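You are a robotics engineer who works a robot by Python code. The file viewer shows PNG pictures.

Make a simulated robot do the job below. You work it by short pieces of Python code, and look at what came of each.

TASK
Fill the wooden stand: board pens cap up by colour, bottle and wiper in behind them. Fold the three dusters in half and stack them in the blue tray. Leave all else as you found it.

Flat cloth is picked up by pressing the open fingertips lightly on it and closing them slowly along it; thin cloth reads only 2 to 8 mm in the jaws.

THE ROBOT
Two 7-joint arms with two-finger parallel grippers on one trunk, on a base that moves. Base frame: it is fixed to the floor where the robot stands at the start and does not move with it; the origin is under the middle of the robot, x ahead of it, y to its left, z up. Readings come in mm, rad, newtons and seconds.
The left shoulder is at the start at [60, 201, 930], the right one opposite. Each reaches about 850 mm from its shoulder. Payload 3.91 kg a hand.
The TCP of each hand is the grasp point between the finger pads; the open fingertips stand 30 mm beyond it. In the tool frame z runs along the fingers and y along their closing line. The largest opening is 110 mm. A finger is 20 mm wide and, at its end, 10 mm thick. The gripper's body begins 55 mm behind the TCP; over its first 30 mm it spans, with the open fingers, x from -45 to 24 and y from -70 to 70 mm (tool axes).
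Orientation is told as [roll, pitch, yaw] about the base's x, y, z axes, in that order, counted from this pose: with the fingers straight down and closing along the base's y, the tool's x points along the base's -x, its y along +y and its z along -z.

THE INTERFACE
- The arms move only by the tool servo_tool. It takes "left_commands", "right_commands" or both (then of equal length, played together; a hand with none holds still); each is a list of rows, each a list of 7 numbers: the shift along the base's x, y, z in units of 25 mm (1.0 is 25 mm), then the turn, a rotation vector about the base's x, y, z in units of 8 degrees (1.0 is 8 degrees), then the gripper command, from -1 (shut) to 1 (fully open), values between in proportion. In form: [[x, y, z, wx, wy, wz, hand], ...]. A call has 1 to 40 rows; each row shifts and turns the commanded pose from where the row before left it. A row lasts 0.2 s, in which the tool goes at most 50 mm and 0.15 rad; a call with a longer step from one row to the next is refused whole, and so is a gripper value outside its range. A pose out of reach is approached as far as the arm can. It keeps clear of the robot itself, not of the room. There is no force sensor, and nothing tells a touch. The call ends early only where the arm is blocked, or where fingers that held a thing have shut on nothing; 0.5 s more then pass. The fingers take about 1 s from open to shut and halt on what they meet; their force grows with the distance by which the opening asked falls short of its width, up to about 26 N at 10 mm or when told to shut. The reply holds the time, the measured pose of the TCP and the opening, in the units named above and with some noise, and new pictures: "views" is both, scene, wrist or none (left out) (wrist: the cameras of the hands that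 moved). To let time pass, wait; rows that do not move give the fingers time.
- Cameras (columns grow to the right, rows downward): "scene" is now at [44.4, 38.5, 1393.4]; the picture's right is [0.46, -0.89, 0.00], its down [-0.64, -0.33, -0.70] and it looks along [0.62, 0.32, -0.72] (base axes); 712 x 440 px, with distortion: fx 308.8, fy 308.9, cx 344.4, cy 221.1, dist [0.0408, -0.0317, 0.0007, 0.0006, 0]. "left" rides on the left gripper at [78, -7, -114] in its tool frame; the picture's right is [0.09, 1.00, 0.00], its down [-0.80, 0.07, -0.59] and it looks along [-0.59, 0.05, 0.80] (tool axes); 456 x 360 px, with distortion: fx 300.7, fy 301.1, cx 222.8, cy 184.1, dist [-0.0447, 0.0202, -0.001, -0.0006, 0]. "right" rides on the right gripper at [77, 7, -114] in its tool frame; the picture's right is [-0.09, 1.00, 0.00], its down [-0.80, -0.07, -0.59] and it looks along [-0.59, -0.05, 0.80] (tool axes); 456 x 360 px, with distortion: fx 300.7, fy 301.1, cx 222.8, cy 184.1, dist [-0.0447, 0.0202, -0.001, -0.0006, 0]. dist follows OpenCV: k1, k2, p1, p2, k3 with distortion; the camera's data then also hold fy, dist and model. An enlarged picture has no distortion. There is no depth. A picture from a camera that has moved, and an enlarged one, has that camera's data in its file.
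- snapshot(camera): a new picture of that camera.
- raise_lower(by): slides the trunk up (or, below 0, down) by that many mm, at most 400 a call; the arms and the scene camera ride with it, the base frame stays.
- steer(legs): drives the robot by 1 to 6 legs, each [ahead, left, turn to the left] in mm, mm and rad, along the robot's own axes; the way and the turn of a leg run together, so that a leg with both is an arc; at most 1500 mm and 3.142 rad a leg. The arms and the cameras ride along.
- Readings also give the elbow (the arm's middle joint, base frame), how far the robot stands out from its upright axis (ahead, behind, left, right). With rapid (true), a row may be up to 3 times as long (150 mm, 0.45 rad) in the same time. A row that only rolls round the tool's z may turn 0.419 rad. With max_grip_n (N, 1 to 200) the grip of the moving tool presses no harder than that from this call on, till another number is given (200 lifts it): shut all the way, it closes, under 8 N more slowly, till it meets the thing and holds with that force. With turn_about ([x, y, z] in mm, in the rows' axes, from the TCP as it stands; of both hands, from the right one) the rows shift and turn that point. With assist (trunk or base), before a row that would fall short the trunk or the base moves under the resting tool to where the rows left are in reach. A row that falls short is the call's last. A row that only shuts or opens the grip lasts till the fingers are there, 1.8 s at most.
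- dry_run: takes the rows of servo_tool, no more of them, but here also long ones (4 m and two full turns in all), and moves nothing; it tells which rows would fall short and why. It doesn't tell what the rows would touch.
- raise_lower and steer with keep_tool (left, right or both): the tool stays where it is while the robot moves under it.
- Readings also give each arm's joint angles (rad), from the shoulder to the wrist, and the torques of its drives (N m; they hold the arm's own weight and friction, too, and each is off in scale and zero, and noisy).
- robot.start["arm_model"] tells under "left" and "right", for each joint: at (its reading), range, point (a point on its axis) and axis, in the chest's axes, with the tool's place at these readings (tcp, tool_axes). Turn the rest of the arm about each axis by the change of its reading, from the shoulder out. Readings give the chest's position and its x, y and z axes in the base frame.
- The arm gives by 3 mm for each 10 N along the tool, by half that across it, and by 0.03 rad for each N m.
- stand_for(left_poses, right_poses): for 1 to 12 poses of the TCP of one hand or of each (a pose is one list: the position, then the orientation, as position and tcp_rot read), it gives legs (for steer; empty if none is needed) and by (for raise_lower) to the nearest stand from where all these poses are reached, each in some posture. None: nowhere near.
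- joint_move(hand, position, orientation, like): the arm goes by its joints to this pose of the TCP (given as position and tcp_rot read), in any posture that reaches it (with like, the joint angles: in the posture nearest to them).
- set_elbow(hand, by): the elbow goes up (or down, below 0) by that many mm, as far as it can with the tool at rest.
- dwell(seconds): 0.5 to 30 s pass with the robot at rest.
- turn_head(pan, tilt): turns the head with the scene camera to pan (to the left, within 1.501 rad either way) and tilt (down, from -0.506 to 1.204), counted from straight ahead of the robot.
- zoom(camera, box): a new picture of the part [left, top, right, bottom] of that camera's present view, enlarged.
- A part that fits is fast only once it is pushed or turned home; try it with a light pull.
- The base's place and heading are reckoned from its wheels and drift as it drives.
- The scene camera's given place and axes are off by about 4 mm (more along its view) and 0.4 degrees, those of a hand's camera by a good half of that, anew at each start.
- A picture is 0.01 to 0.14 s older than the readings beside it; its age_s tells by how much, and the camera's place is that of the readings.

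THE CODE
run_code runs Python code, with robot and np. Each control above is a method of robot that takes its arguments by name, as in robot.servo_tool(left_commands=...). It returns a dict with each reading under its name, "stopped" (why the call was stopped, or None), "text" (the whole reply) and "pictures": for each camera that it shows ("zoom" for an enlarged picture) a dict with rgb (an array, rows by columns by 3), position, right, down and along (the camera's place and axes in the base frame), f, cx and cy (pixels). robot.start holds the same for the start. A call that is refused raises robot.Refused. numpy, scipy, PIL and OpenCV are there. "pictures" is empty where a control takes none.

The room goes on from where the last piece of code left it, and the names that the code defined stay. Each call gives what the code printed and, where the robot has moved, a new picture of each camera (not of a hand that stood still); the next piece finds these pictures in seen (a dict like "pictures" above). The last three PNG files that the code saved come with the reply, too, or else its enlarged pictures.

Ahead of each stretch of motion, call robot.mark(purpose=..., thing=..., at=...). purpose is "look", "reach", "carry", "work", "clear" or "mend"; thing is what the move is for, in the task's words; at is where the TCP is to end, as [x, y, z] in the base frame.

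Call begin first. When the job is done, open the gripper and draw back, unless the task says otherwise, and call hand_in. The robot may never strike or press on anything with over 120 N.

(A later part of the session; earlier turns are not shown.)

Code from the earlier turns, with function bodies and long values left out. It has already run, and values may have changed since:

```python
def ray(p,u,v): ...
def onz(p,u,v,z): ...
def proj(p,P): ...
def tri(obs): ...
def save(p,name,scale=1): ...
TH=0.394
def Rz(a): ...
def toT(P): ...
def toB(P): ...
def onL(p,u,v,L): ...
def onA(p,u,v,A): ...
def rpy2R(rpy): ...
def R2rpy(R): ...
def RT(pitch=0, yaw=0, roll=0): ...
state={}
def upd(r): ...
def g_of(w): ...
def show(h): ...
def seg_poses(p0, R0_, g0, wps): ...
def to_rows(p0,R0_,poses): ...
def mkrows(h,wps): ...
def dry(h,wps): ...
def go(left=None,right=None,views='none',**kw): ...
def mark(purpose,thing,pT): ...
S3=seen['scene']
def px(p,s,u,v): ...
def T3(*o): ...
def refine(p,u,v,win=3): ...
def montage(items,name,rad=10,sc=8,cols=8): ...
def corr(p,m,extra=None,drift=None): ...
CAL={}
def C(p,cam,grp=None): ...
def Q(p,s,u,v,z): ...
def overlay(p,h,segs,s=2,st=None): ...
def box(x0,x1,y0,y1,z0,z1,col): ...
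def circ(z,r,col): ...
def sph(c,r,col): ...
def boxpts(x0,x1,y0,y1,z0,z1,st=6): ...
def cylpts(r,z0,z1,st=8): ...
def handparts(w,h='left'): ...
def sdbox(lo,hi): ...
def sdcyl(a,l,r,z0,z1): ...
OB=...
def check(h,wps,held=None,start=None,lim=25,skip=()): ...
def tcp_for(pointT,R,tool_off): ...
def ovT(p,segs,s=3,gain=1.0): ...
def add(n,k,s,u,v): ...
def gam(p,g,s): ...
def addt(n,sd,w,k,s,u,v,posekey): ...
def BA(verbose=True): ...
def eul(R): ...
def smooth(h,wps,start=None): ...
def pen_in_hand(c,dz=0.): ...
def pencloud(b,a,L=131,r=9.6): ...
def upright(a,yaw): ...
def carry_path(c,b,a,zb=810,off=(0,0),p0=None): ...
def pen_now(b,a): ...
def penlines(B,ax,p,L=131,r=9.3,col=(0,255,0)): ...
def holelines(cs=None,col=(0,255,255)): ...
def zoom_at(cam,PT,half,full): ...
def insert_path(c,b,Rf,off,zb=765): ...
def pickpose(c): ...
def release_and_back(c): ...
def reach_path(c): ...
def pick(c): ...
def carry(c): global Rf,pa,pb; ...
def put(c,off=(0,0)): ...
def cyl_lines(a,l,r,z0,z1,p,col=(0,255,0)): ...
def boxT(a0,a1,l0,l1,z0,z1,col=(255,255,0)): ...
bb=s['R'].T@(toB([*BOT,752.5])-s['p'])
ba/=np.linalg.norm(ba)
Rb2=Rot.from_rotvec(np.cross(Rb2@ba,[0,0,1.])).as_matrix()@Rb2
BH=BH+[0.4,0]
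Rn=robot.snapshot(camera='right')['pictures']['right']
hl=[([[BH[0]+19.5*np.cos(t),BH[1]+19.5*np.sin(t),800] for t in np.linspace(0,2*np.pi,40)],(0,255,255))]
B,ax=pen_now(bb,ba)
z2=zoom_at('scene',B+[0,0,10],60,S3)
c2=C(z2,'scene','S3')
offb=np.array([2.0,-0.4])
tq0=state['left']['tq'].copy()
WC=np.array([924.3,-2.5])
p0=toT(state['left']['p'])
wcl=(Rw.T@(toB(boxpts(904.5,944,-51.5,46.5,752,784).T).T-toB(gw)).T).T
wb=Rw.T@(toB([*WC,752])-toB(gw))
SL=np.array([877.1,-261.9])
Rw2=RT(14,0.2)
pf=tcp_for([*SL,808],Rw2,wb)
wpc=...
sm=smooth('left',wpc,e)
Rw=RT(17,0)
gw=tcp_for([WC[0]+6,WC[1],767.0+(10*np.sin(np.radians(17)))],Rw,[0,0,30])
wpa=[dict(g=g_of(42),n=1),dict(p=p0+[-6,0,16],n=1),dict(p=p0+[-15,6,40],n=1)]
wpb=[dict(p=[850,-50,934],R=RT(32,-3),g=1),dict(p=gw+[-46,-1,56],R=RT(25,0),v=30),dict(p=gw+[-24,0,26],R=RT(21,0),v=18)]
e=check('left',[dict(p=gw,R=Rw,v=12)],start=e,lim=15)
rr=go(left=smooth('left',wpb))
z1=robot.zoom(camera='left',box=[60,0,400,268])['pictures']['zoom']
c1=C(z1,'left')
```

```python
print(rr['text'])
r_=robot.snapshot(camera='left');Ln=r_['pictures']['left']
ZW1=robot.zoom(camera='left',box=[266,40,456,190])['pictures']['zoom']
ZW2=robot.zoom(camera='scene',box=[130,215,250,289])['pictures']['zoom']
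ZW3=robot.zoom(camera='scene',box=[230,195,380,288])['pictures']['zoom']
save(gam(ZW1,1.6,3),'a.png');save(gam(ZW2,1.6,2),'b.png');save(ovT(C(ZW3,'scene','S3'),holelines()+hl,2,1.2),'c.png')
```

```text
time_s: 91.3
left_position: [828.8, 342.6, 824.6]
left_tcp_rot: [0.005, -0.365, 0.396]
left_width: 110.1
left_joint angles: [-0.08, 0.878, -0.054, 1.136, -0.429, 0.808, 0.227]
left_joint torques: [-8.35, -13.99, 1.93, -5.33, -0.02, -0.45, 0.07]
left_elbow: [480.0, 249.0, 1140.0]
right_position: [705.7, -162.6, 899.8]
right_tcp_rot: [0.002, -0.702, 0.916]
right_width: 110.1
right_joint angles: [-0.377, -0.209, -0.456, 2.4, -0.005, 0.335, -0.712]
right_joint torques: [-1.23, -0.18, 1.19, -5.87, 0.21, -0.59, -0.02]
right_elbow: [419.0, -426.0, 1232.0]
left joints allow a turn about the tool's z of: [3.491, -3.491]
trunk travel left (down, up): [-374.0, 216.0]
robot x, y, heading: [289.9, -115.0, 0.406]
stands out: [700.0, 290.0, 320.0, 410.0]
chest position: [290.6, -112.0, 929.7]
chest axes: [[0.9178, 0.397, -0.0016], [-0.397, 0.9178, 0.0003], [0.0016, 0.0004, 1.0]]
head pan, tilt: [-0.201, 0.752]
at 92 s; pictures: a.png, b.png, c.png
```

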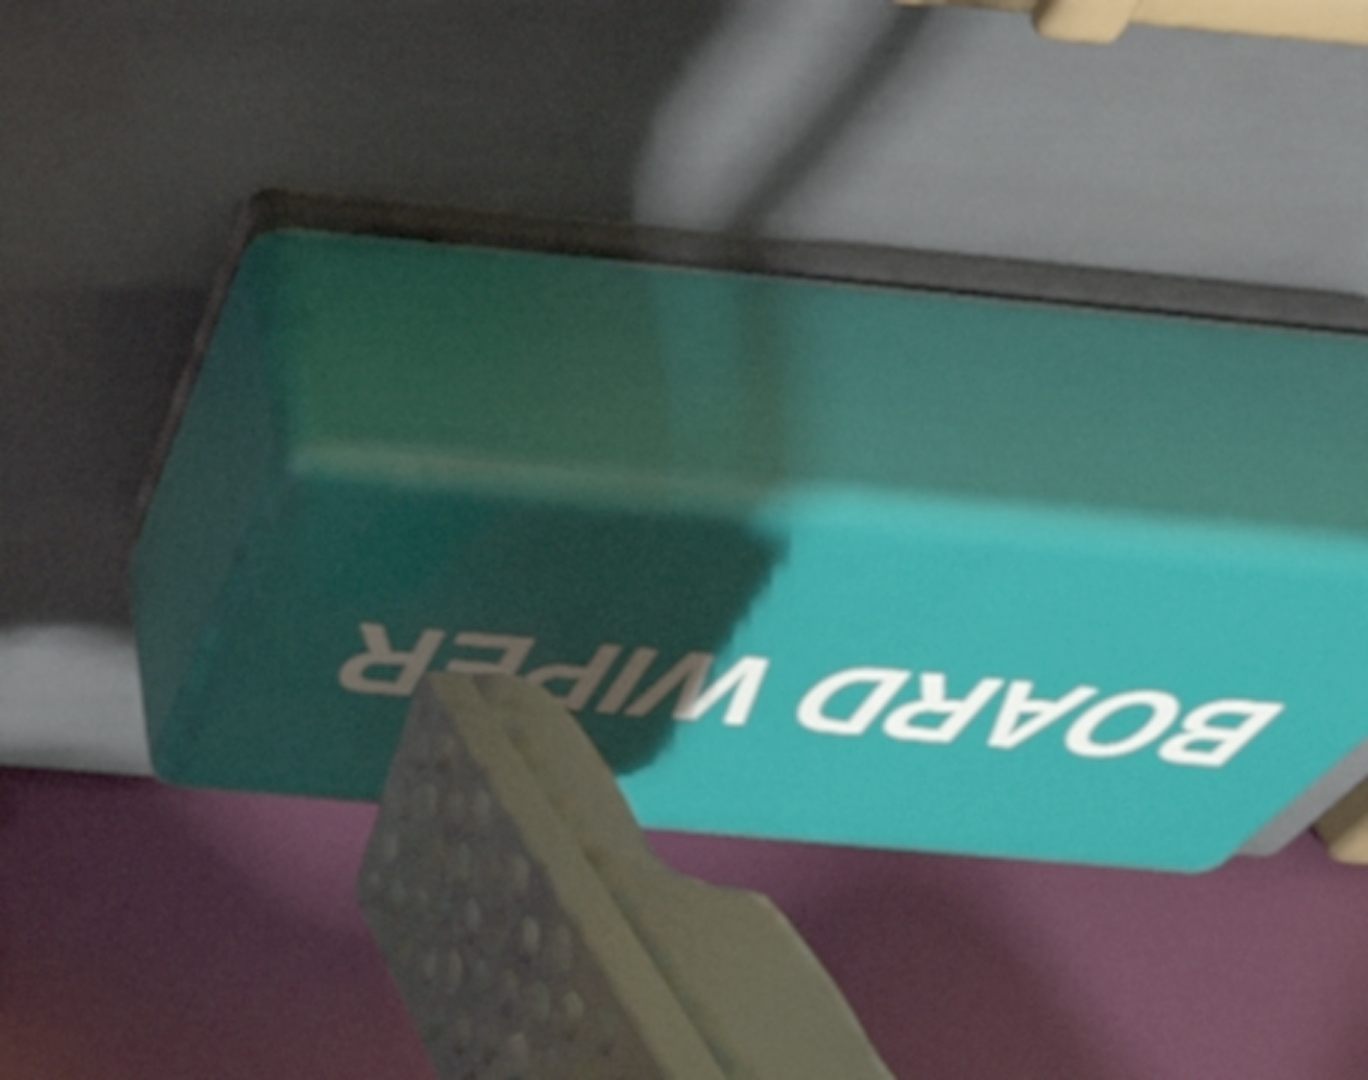

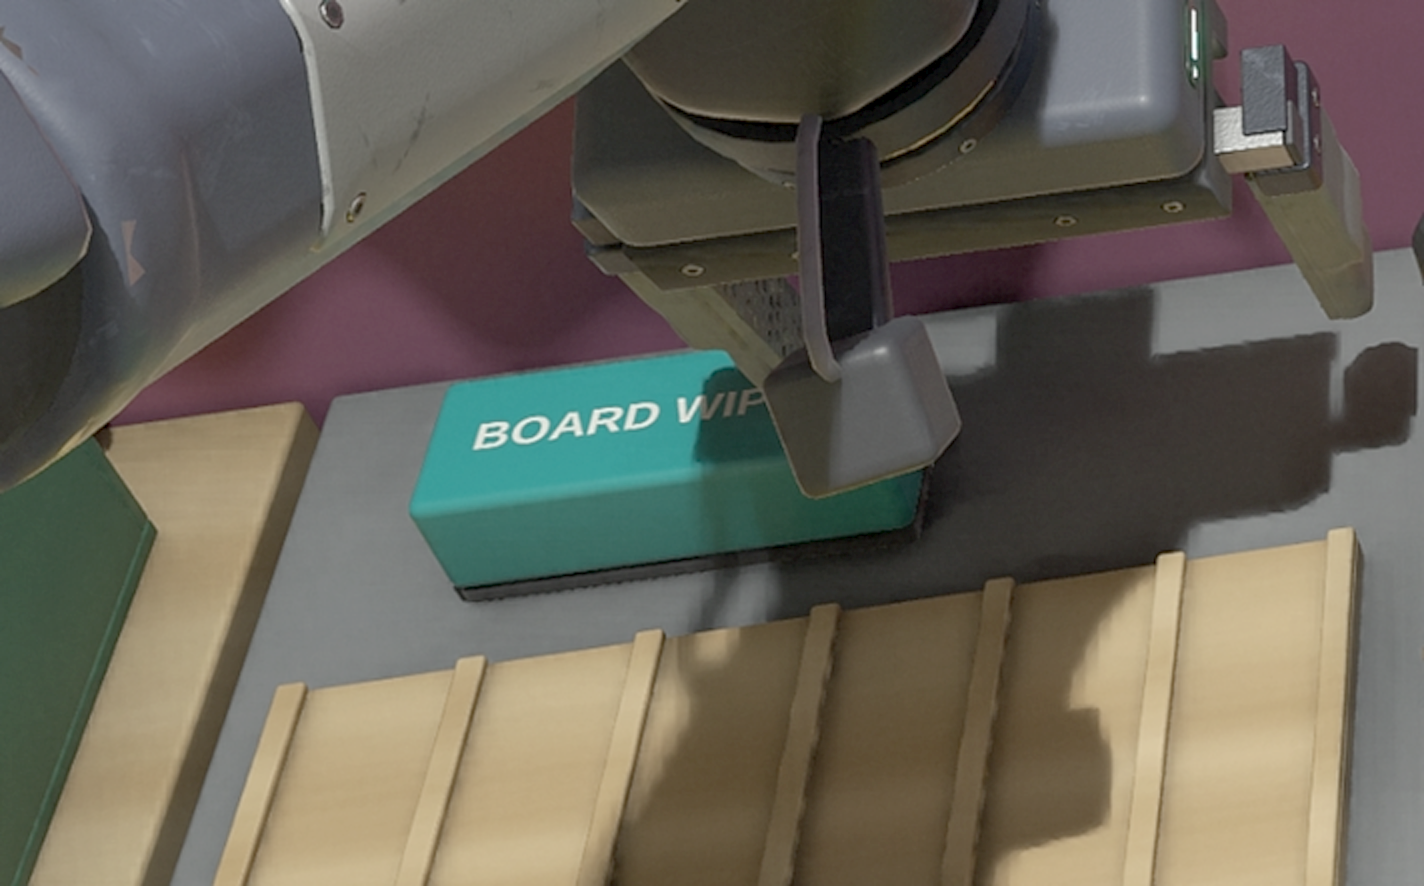

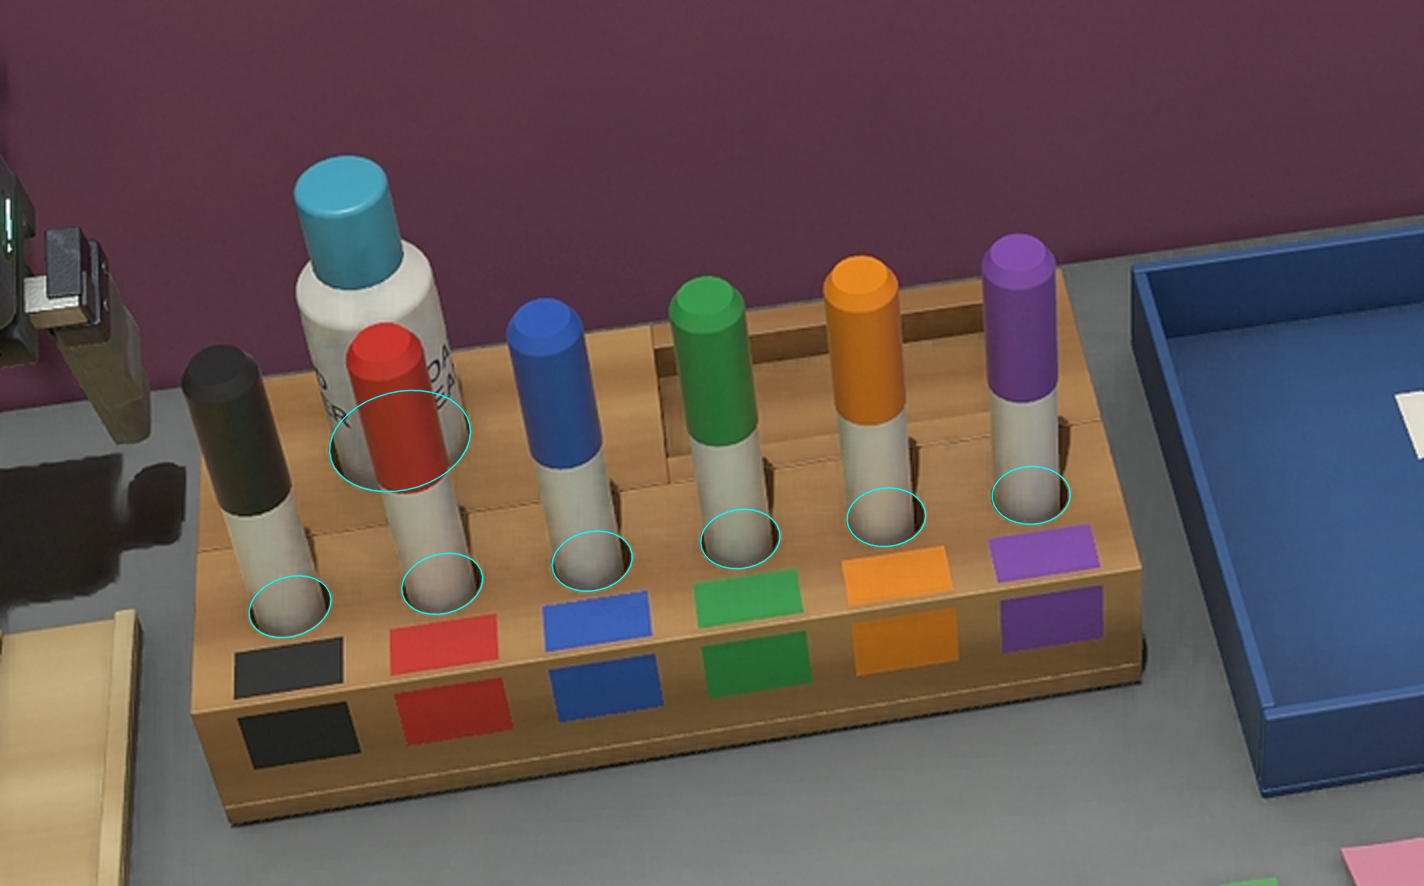

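```python
cW1=C(ZW1,'left');cW2=C(ZW2,'scene','S3')
print('hand: bottom front right',Q(cW1,3,258,188,752.5),Q(cW1,3,1360,295,752.5),'top back',Q(cW1,3,155,785,785),Q(cW1,3,1215,873,785))
print('scene: bottom front',Q(cW2,2,464,603,751.5),Q(cW2,2,914,540,751.5),'top',Q(cW2,2,450,381,784),Q(cW2,2,410,513,784))
WC=np.array([906.3,93.6])
segs=boxT(WC[0]-19.7,WC[0]+19.7,WC[1]-49,WC[1]+49,752,784)
save(ovT(cW1,segs,2,1.6),'a.png');save(ovT(cW2,segs,2,1.6),'b.png')
```

```text
hand: bottom front right [887.3  43.1 752.5] [887.6 137.  752.5] top back [923.5  41.5 785. ] [924.5 138.9 785. ]
scene: bottom front [888.1 141.1 751.5] [887.5  44.1 751.5] top [925.9 140.  784. ] [886.4 139.7 784. ]
at 92 s; pictures: a.png, b.png
```

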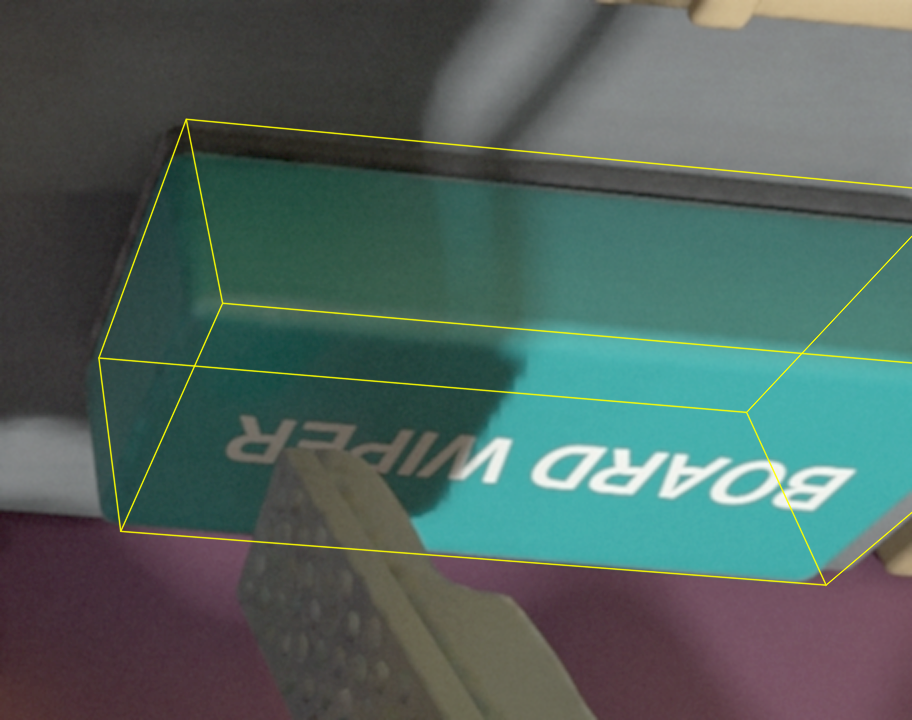

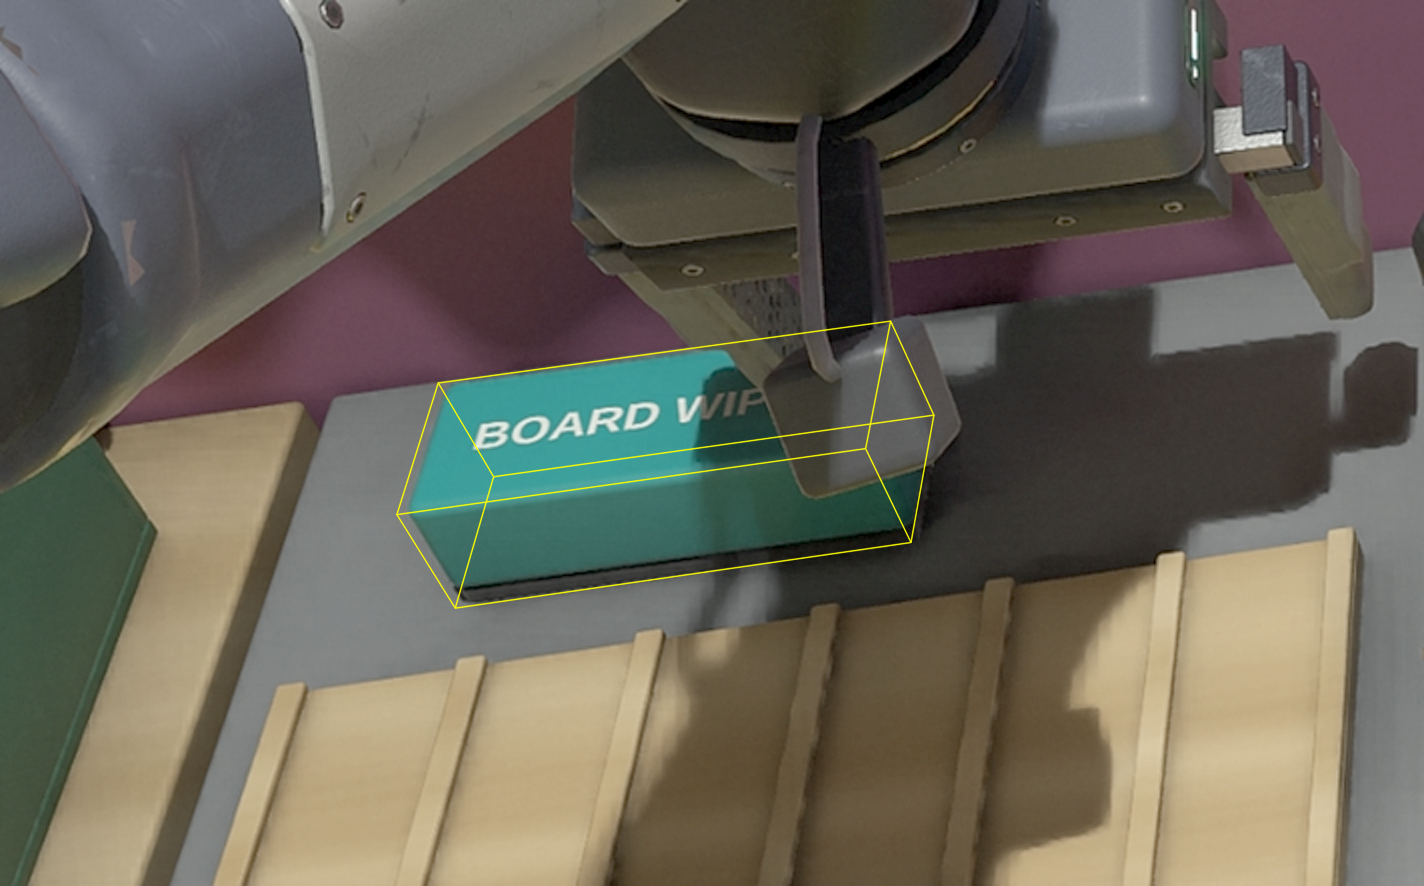

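```python
WC=np.array([906.3,91.5]);OB['wiper']=sdbox([886.5,42.5,750],[926,140.5,785])
Rw=RT(15,-0.2)
gw=tcp_for([WC[0]+6.5,WC[1],767.5+(10*np.sin(np.radians(15)))],Rw,[0,0,30]);print(gw)
wpb=[dict(p=[887,48,830],R=RT(20,0),v=36),dict(p=gw+[-20,0,24],R=RT(18,-0.2),v=16)]
sm=smooth('left',wpb);e=check('left',sm,lim=18)
e=check('left',[dict(p=gw,R=Rw,v=10)],start=e,lim=18)
mark('reach','wiper',gw);rr=go(left=sm)
z1=robot.zoom(camera='left',box=[60,0,400,268])['pictures']['zoom'];c1=C(z1,'left')
save(ovT(c1,boxT(WC[0]-19.7,WC[0]+19.7,WC[1]-49,WC[1]+49,752.5,785),3,1.6),'a.png')
```

```text
[905.   91.5 799.1]
4 rows; {'tips/wiper': (7.9, 4), 'wrist/towel': (15.7, 1)}
4 rows; {'tips/wiper': (6.0, 4), 'wrist/towel': (8.5, 3), 'fingers/wiper': (11.6, 4), 'tips/table': (15.0, 4)}
left T [885.4  91.8 823. ] roll,pitch,yaw [-0.5 18.   0.1] w 110.1 elbowT [ 529.1   95.2 1132. ] q [0.11, 0.84, -0.0, 1.09, -0.37, 0.88, 0.01]
at 93 s; pictures: scene, left, a.png
```

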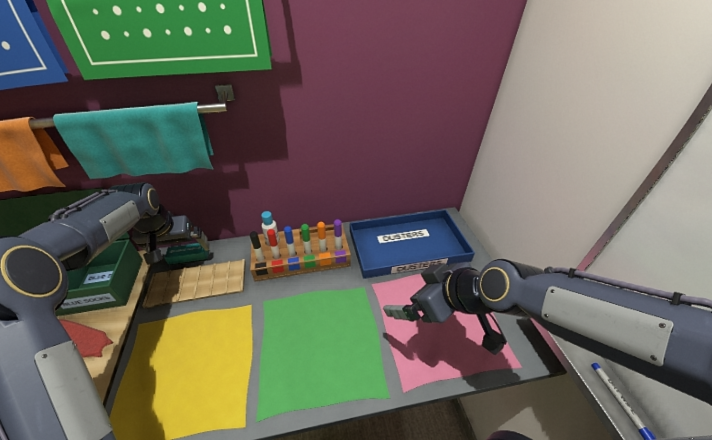

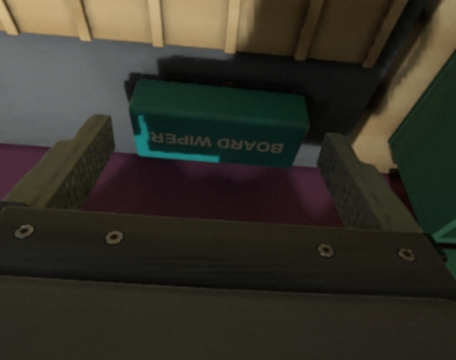

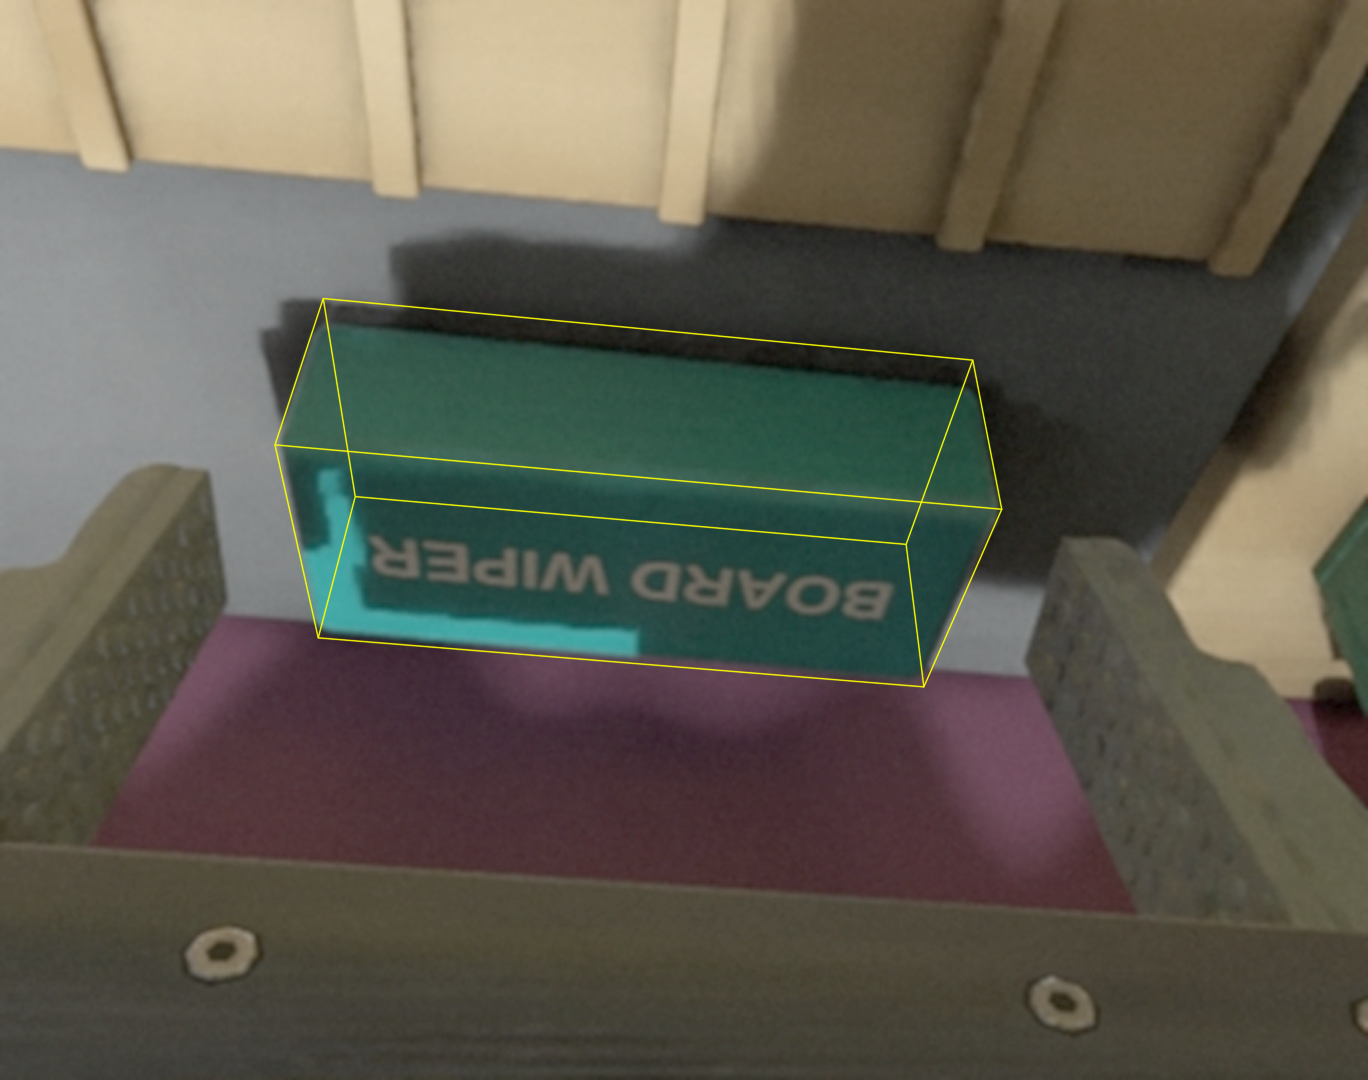

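```python
rr=go(left=[dict(p=gw+[-3,0,6],R=Rw,v=14),dict(p=gw,n=1),dict(g=-1,n=1)],max_grip_n=20)
s=state['left'];p0=toT(s['p'])
wb=s['R'].T@(toB([*WC,752.5])-s['p']);wb[1]=0;WR=s['R'].T@Rz(TH)
wcl=wb+boxpts(-19.7,19.7,-49,49,0,32.5)@WR.T
SL=np.array([877.1,-261.9]);Rw2=RT(14,0.3)
pf=tcp_for([*SL,807],Rw2,wb);print(pf,wb)
wpc=[dict(p=p0+[-10,0,14],R=RT(18,0),v=18),dict(p=p0+[-44,-22,72],R=RT(26,0),v=42),dict(p=[848,-20,938],R=RT(28,0)),dict(p=[856,-135,960],R=RT(24,0)),dict(p=[874,-236,942],R=RT(16,0)),dict(p=pf+[0,0,28],R=Rw2,v=28),dict(p=pf,v=12)]
sm=smooth('left',wpc)
e=check('left',sm,held=wcl,skip=('wiper',),lim=20)
e['w']=110;e=check('left',[dict(p=pf-[0,0,17],v=8)],start=e,held=wcl,skip=('wiper',),lim=15)
```

```text
left T [905.4  91.  799.5] roll,pitch,yaw [ 0.2 14.8 -0.5] w 99.0 elbowT [ 556.1   87.2 1100. ] q [0.11, 0.97, -0.0, 0.91, -0.36, 0.98, -0.02]
[ 876.9 -261.9  854. ] [11.1  0.  45.7]
15 rows; {'wrist/towel': (8.2, 1), 'held/table': (4.3, 1), 'held/rack': (15.4, 1), 'body/towel': (9.6, 8), 'held/pen_black': (12.5, 7), 'held/bcap': (13.2, 11), 'held/pen_red': (18.8, 8), 'held/stand': (6.6, 15), 'fingers/pen_purple': (18.1, 15), 'fingers/pen_blue': (19.2, 15), 'body/pen_purple': (15.8, 15), 'body/pen_orange': (15.9, 15), 'body/pen_green': (15.9, 15), 'body/pen_blue': (16.3, 15)}
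3 rows; {'body/pen_purple': (5.9, 3), 'body/pen_orange': (6.0, 3), 'body/pen_green': (6.0, 3), 'body/pen_blue': (7.1, 3), 'held/stand': (-10.4, 3), 'tips/stand': (5.5, 3), 'fingers/pen_blue': (14.4, 3)}
at 95 s; pictures: scene, left
```

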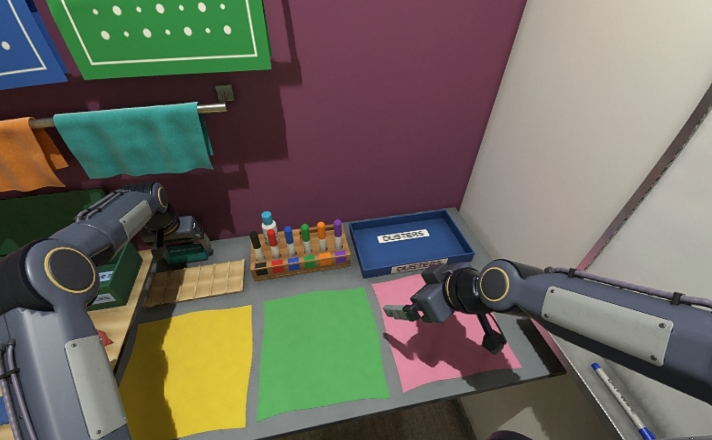

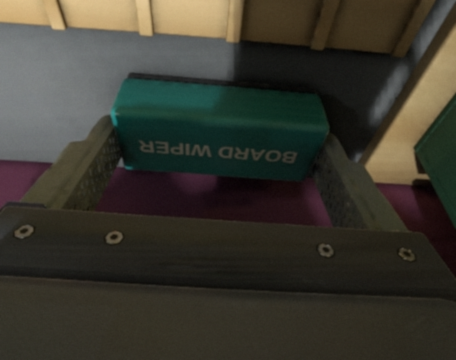

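```python
mark('carry','wiper',pf-[0,0,18])
rr=go(left=sm)
s=state['left'];Wn=toT(s['p']+s['R']@wb);print(Wn,SL,s['tq'])
def wlines():
    s=state['left'];return [([toT(s['p']+s['R']@(wb+WR@np.array(q))) for q in pts],col) for pts,col in box(-19.7,19.7,-49.3,49.3,0,32.5,(255,255,0))]
X=CAL['X'];sl=[([X['st_s_fl'],X['st_s_fr'],X['st_s_br'],X['st_s_bl'],X['st_s_fl']],(0,255,255))]
z1=zoom_at('right',Wn+[0,0,5],62,Rn);z2=zoom_at('scene',Wn+[0,0,10],60,S3);z3=robot.zoom(camera='left',box=[70,0,380,245])['pictures']['zoom']
save(ovT(C(z1,'right','R3'),wlines()+sl,3,1.5),'a.png');save(ovT(C(z2,'scene','S3'),wlines()+sl,2,1.5),'b.png');save(ovT(C(z3,'left'),wlines()+sl,3,1.5),'c.png')
```

```text
left T [ 876.8 -262.6  854.7] roll,pitch,yaw [-0.  14.4  0.2] w 99.0 elbowT [ 557.  -105.9 1100. ] q [-0.5, 1.19, -0.05, 0.7, -0.4, 1.21, 0.57]
[ 877.3 -262.6  807.7] [ 877.1 -261.9] [ -8.4 -14.9   1.7  -6.3   0.   -0.2   0. ]
at 99 s; pictures: scene, left, a.png, b.png, c.png
```

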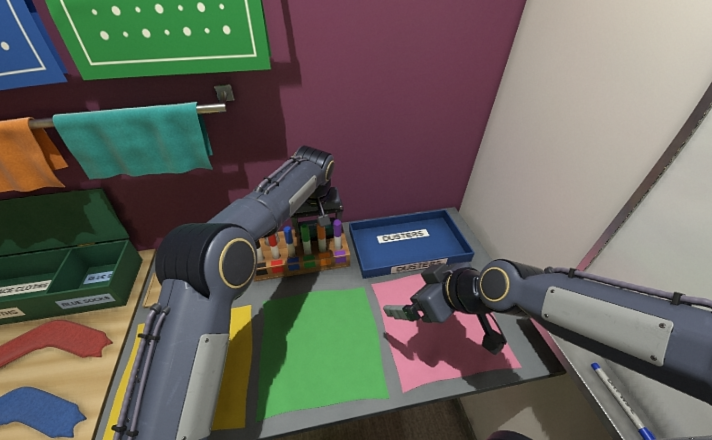

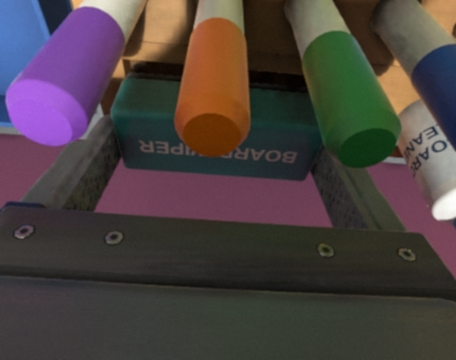

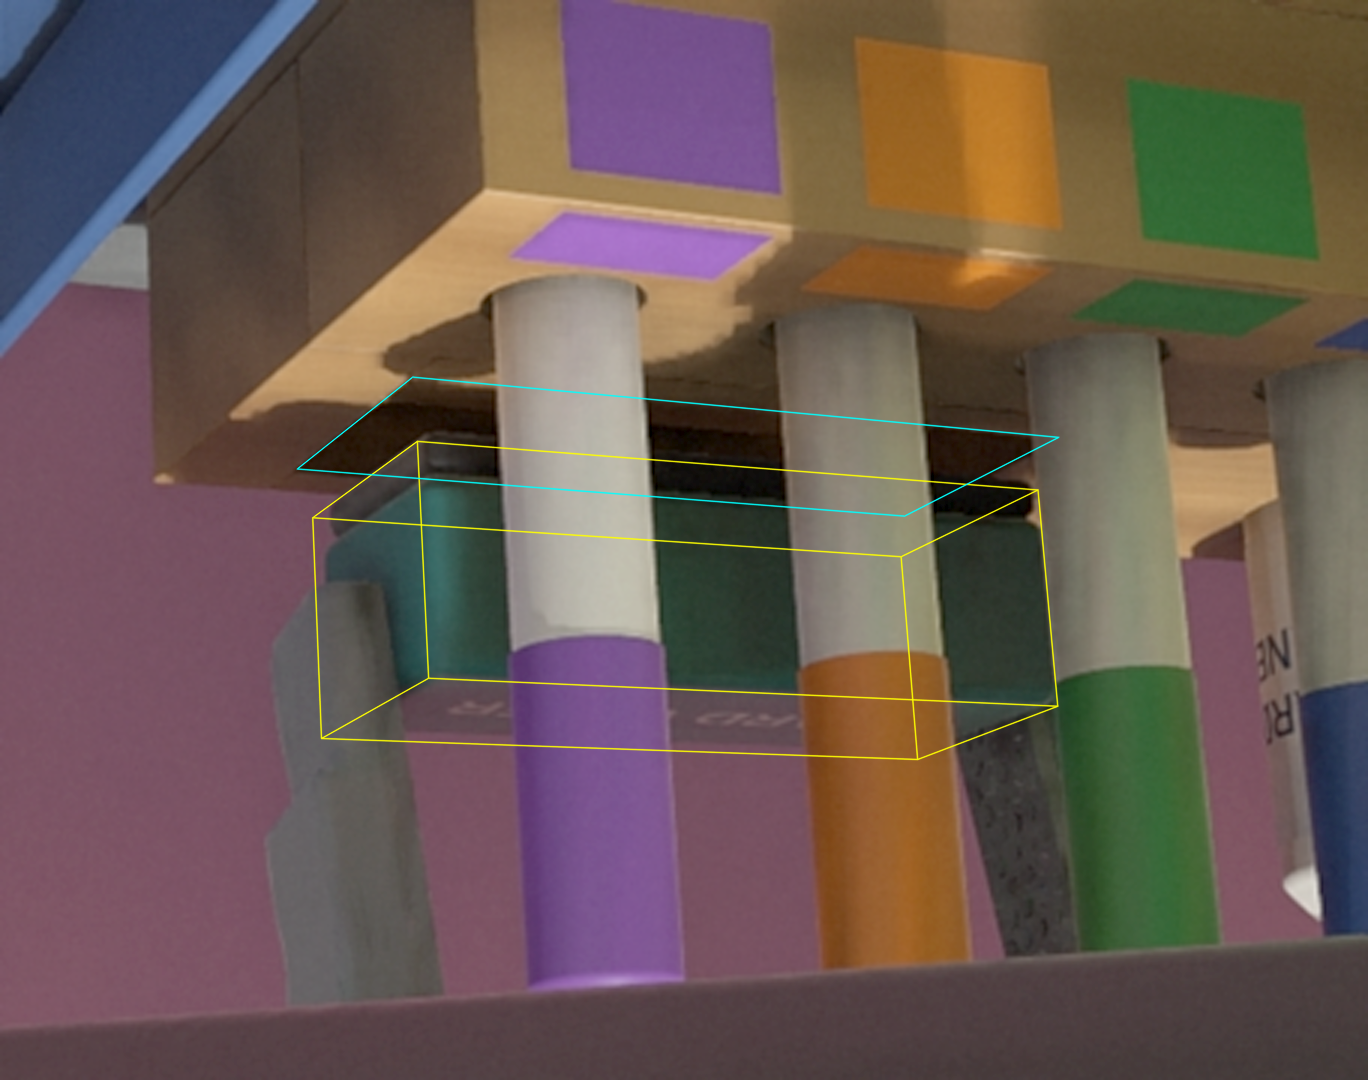

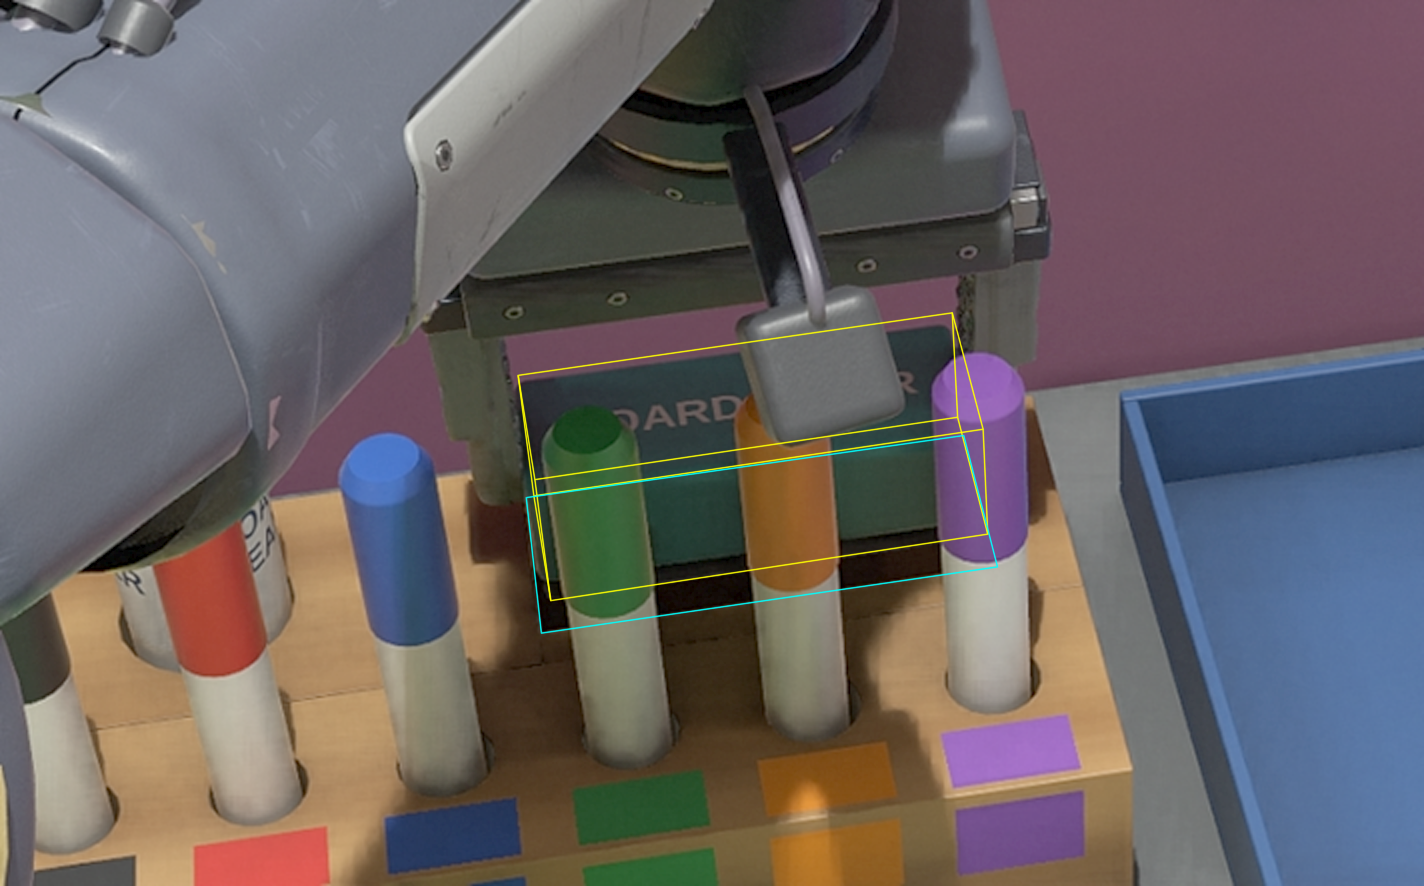

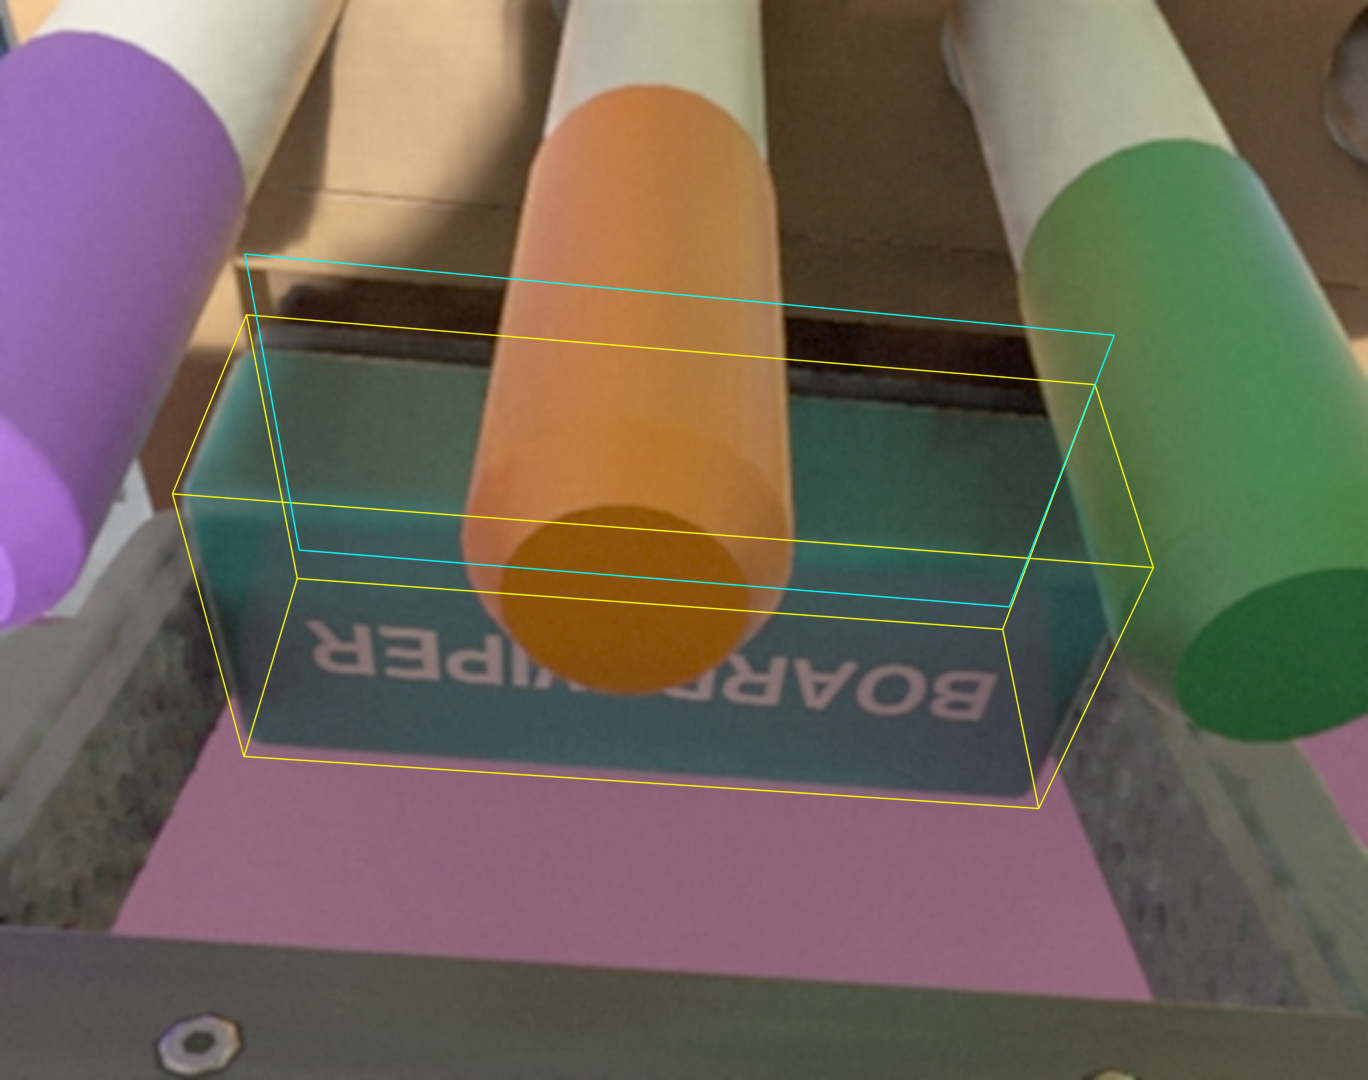

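```python
tg=np.array([878.0,-262.7]);tq0=state['left']['tq'].copy()
rr=go(left=[dict(p=tcp_for([*tg,802],Rw2,wb),R=Rw2,n=1),dict(p=tcp_for([*tg,789.8],Rw2,wb),n=3)])
s=state['left'];Wn=toT(s['p']+s['R']@wb);print(Wn,tq0,s['tq'])
z1=zoom_at('right',Wn+[0,0,15],62,Rn)
save(ovT(C(z1,'right','R3'),wlines()+sl,2,1.5),'a.png')
```

```text
left T [ 877.5 -263.   837.8] roll,pitch,yaw [ 0.1 14.   0.7] w 99.0 elbowT [ 561.2 -108.8 1093. ] q [-0.49, 1.21, -0.05, 0.71, -0.4, 1.18, 0.58]
[ 877.7 -262.9  790.8] [ -8.4 -14.9   1.7  -6.3   0.   -0.2   0. ] [ -6.9 -14.9   1.2  -5.2  -0.   -0.1  -0. ]
at 100 s; pictures: scene, left, a.png
```

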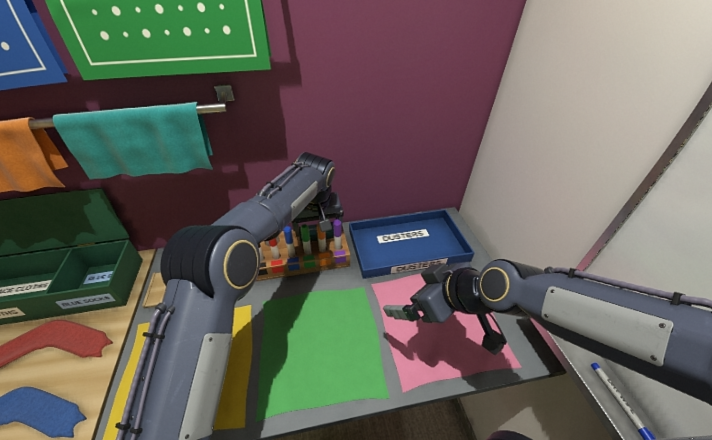

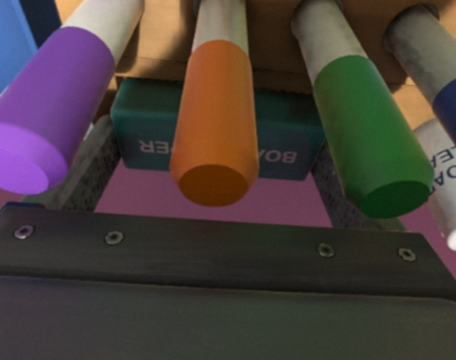

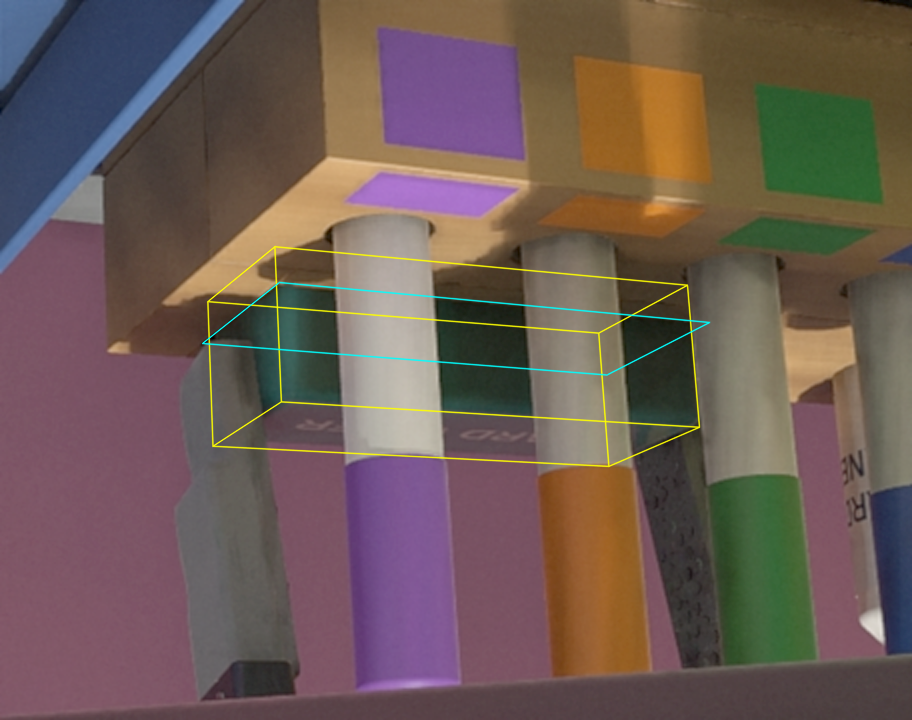

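```python
ZTr=robot.zoom(camera='scene',box=[340,195,490,288])['pictures']['zoom']
ZTr2=robot.zoom(camera='right',box=[0,20,230,200])['pictures']['zoom']
save(gam(ZTr,1.4,2),'a.png');save(gam(ZTr2,1.5,3),'b.png')
```

```text
at 100 s; pictures: a.png, b.png
```

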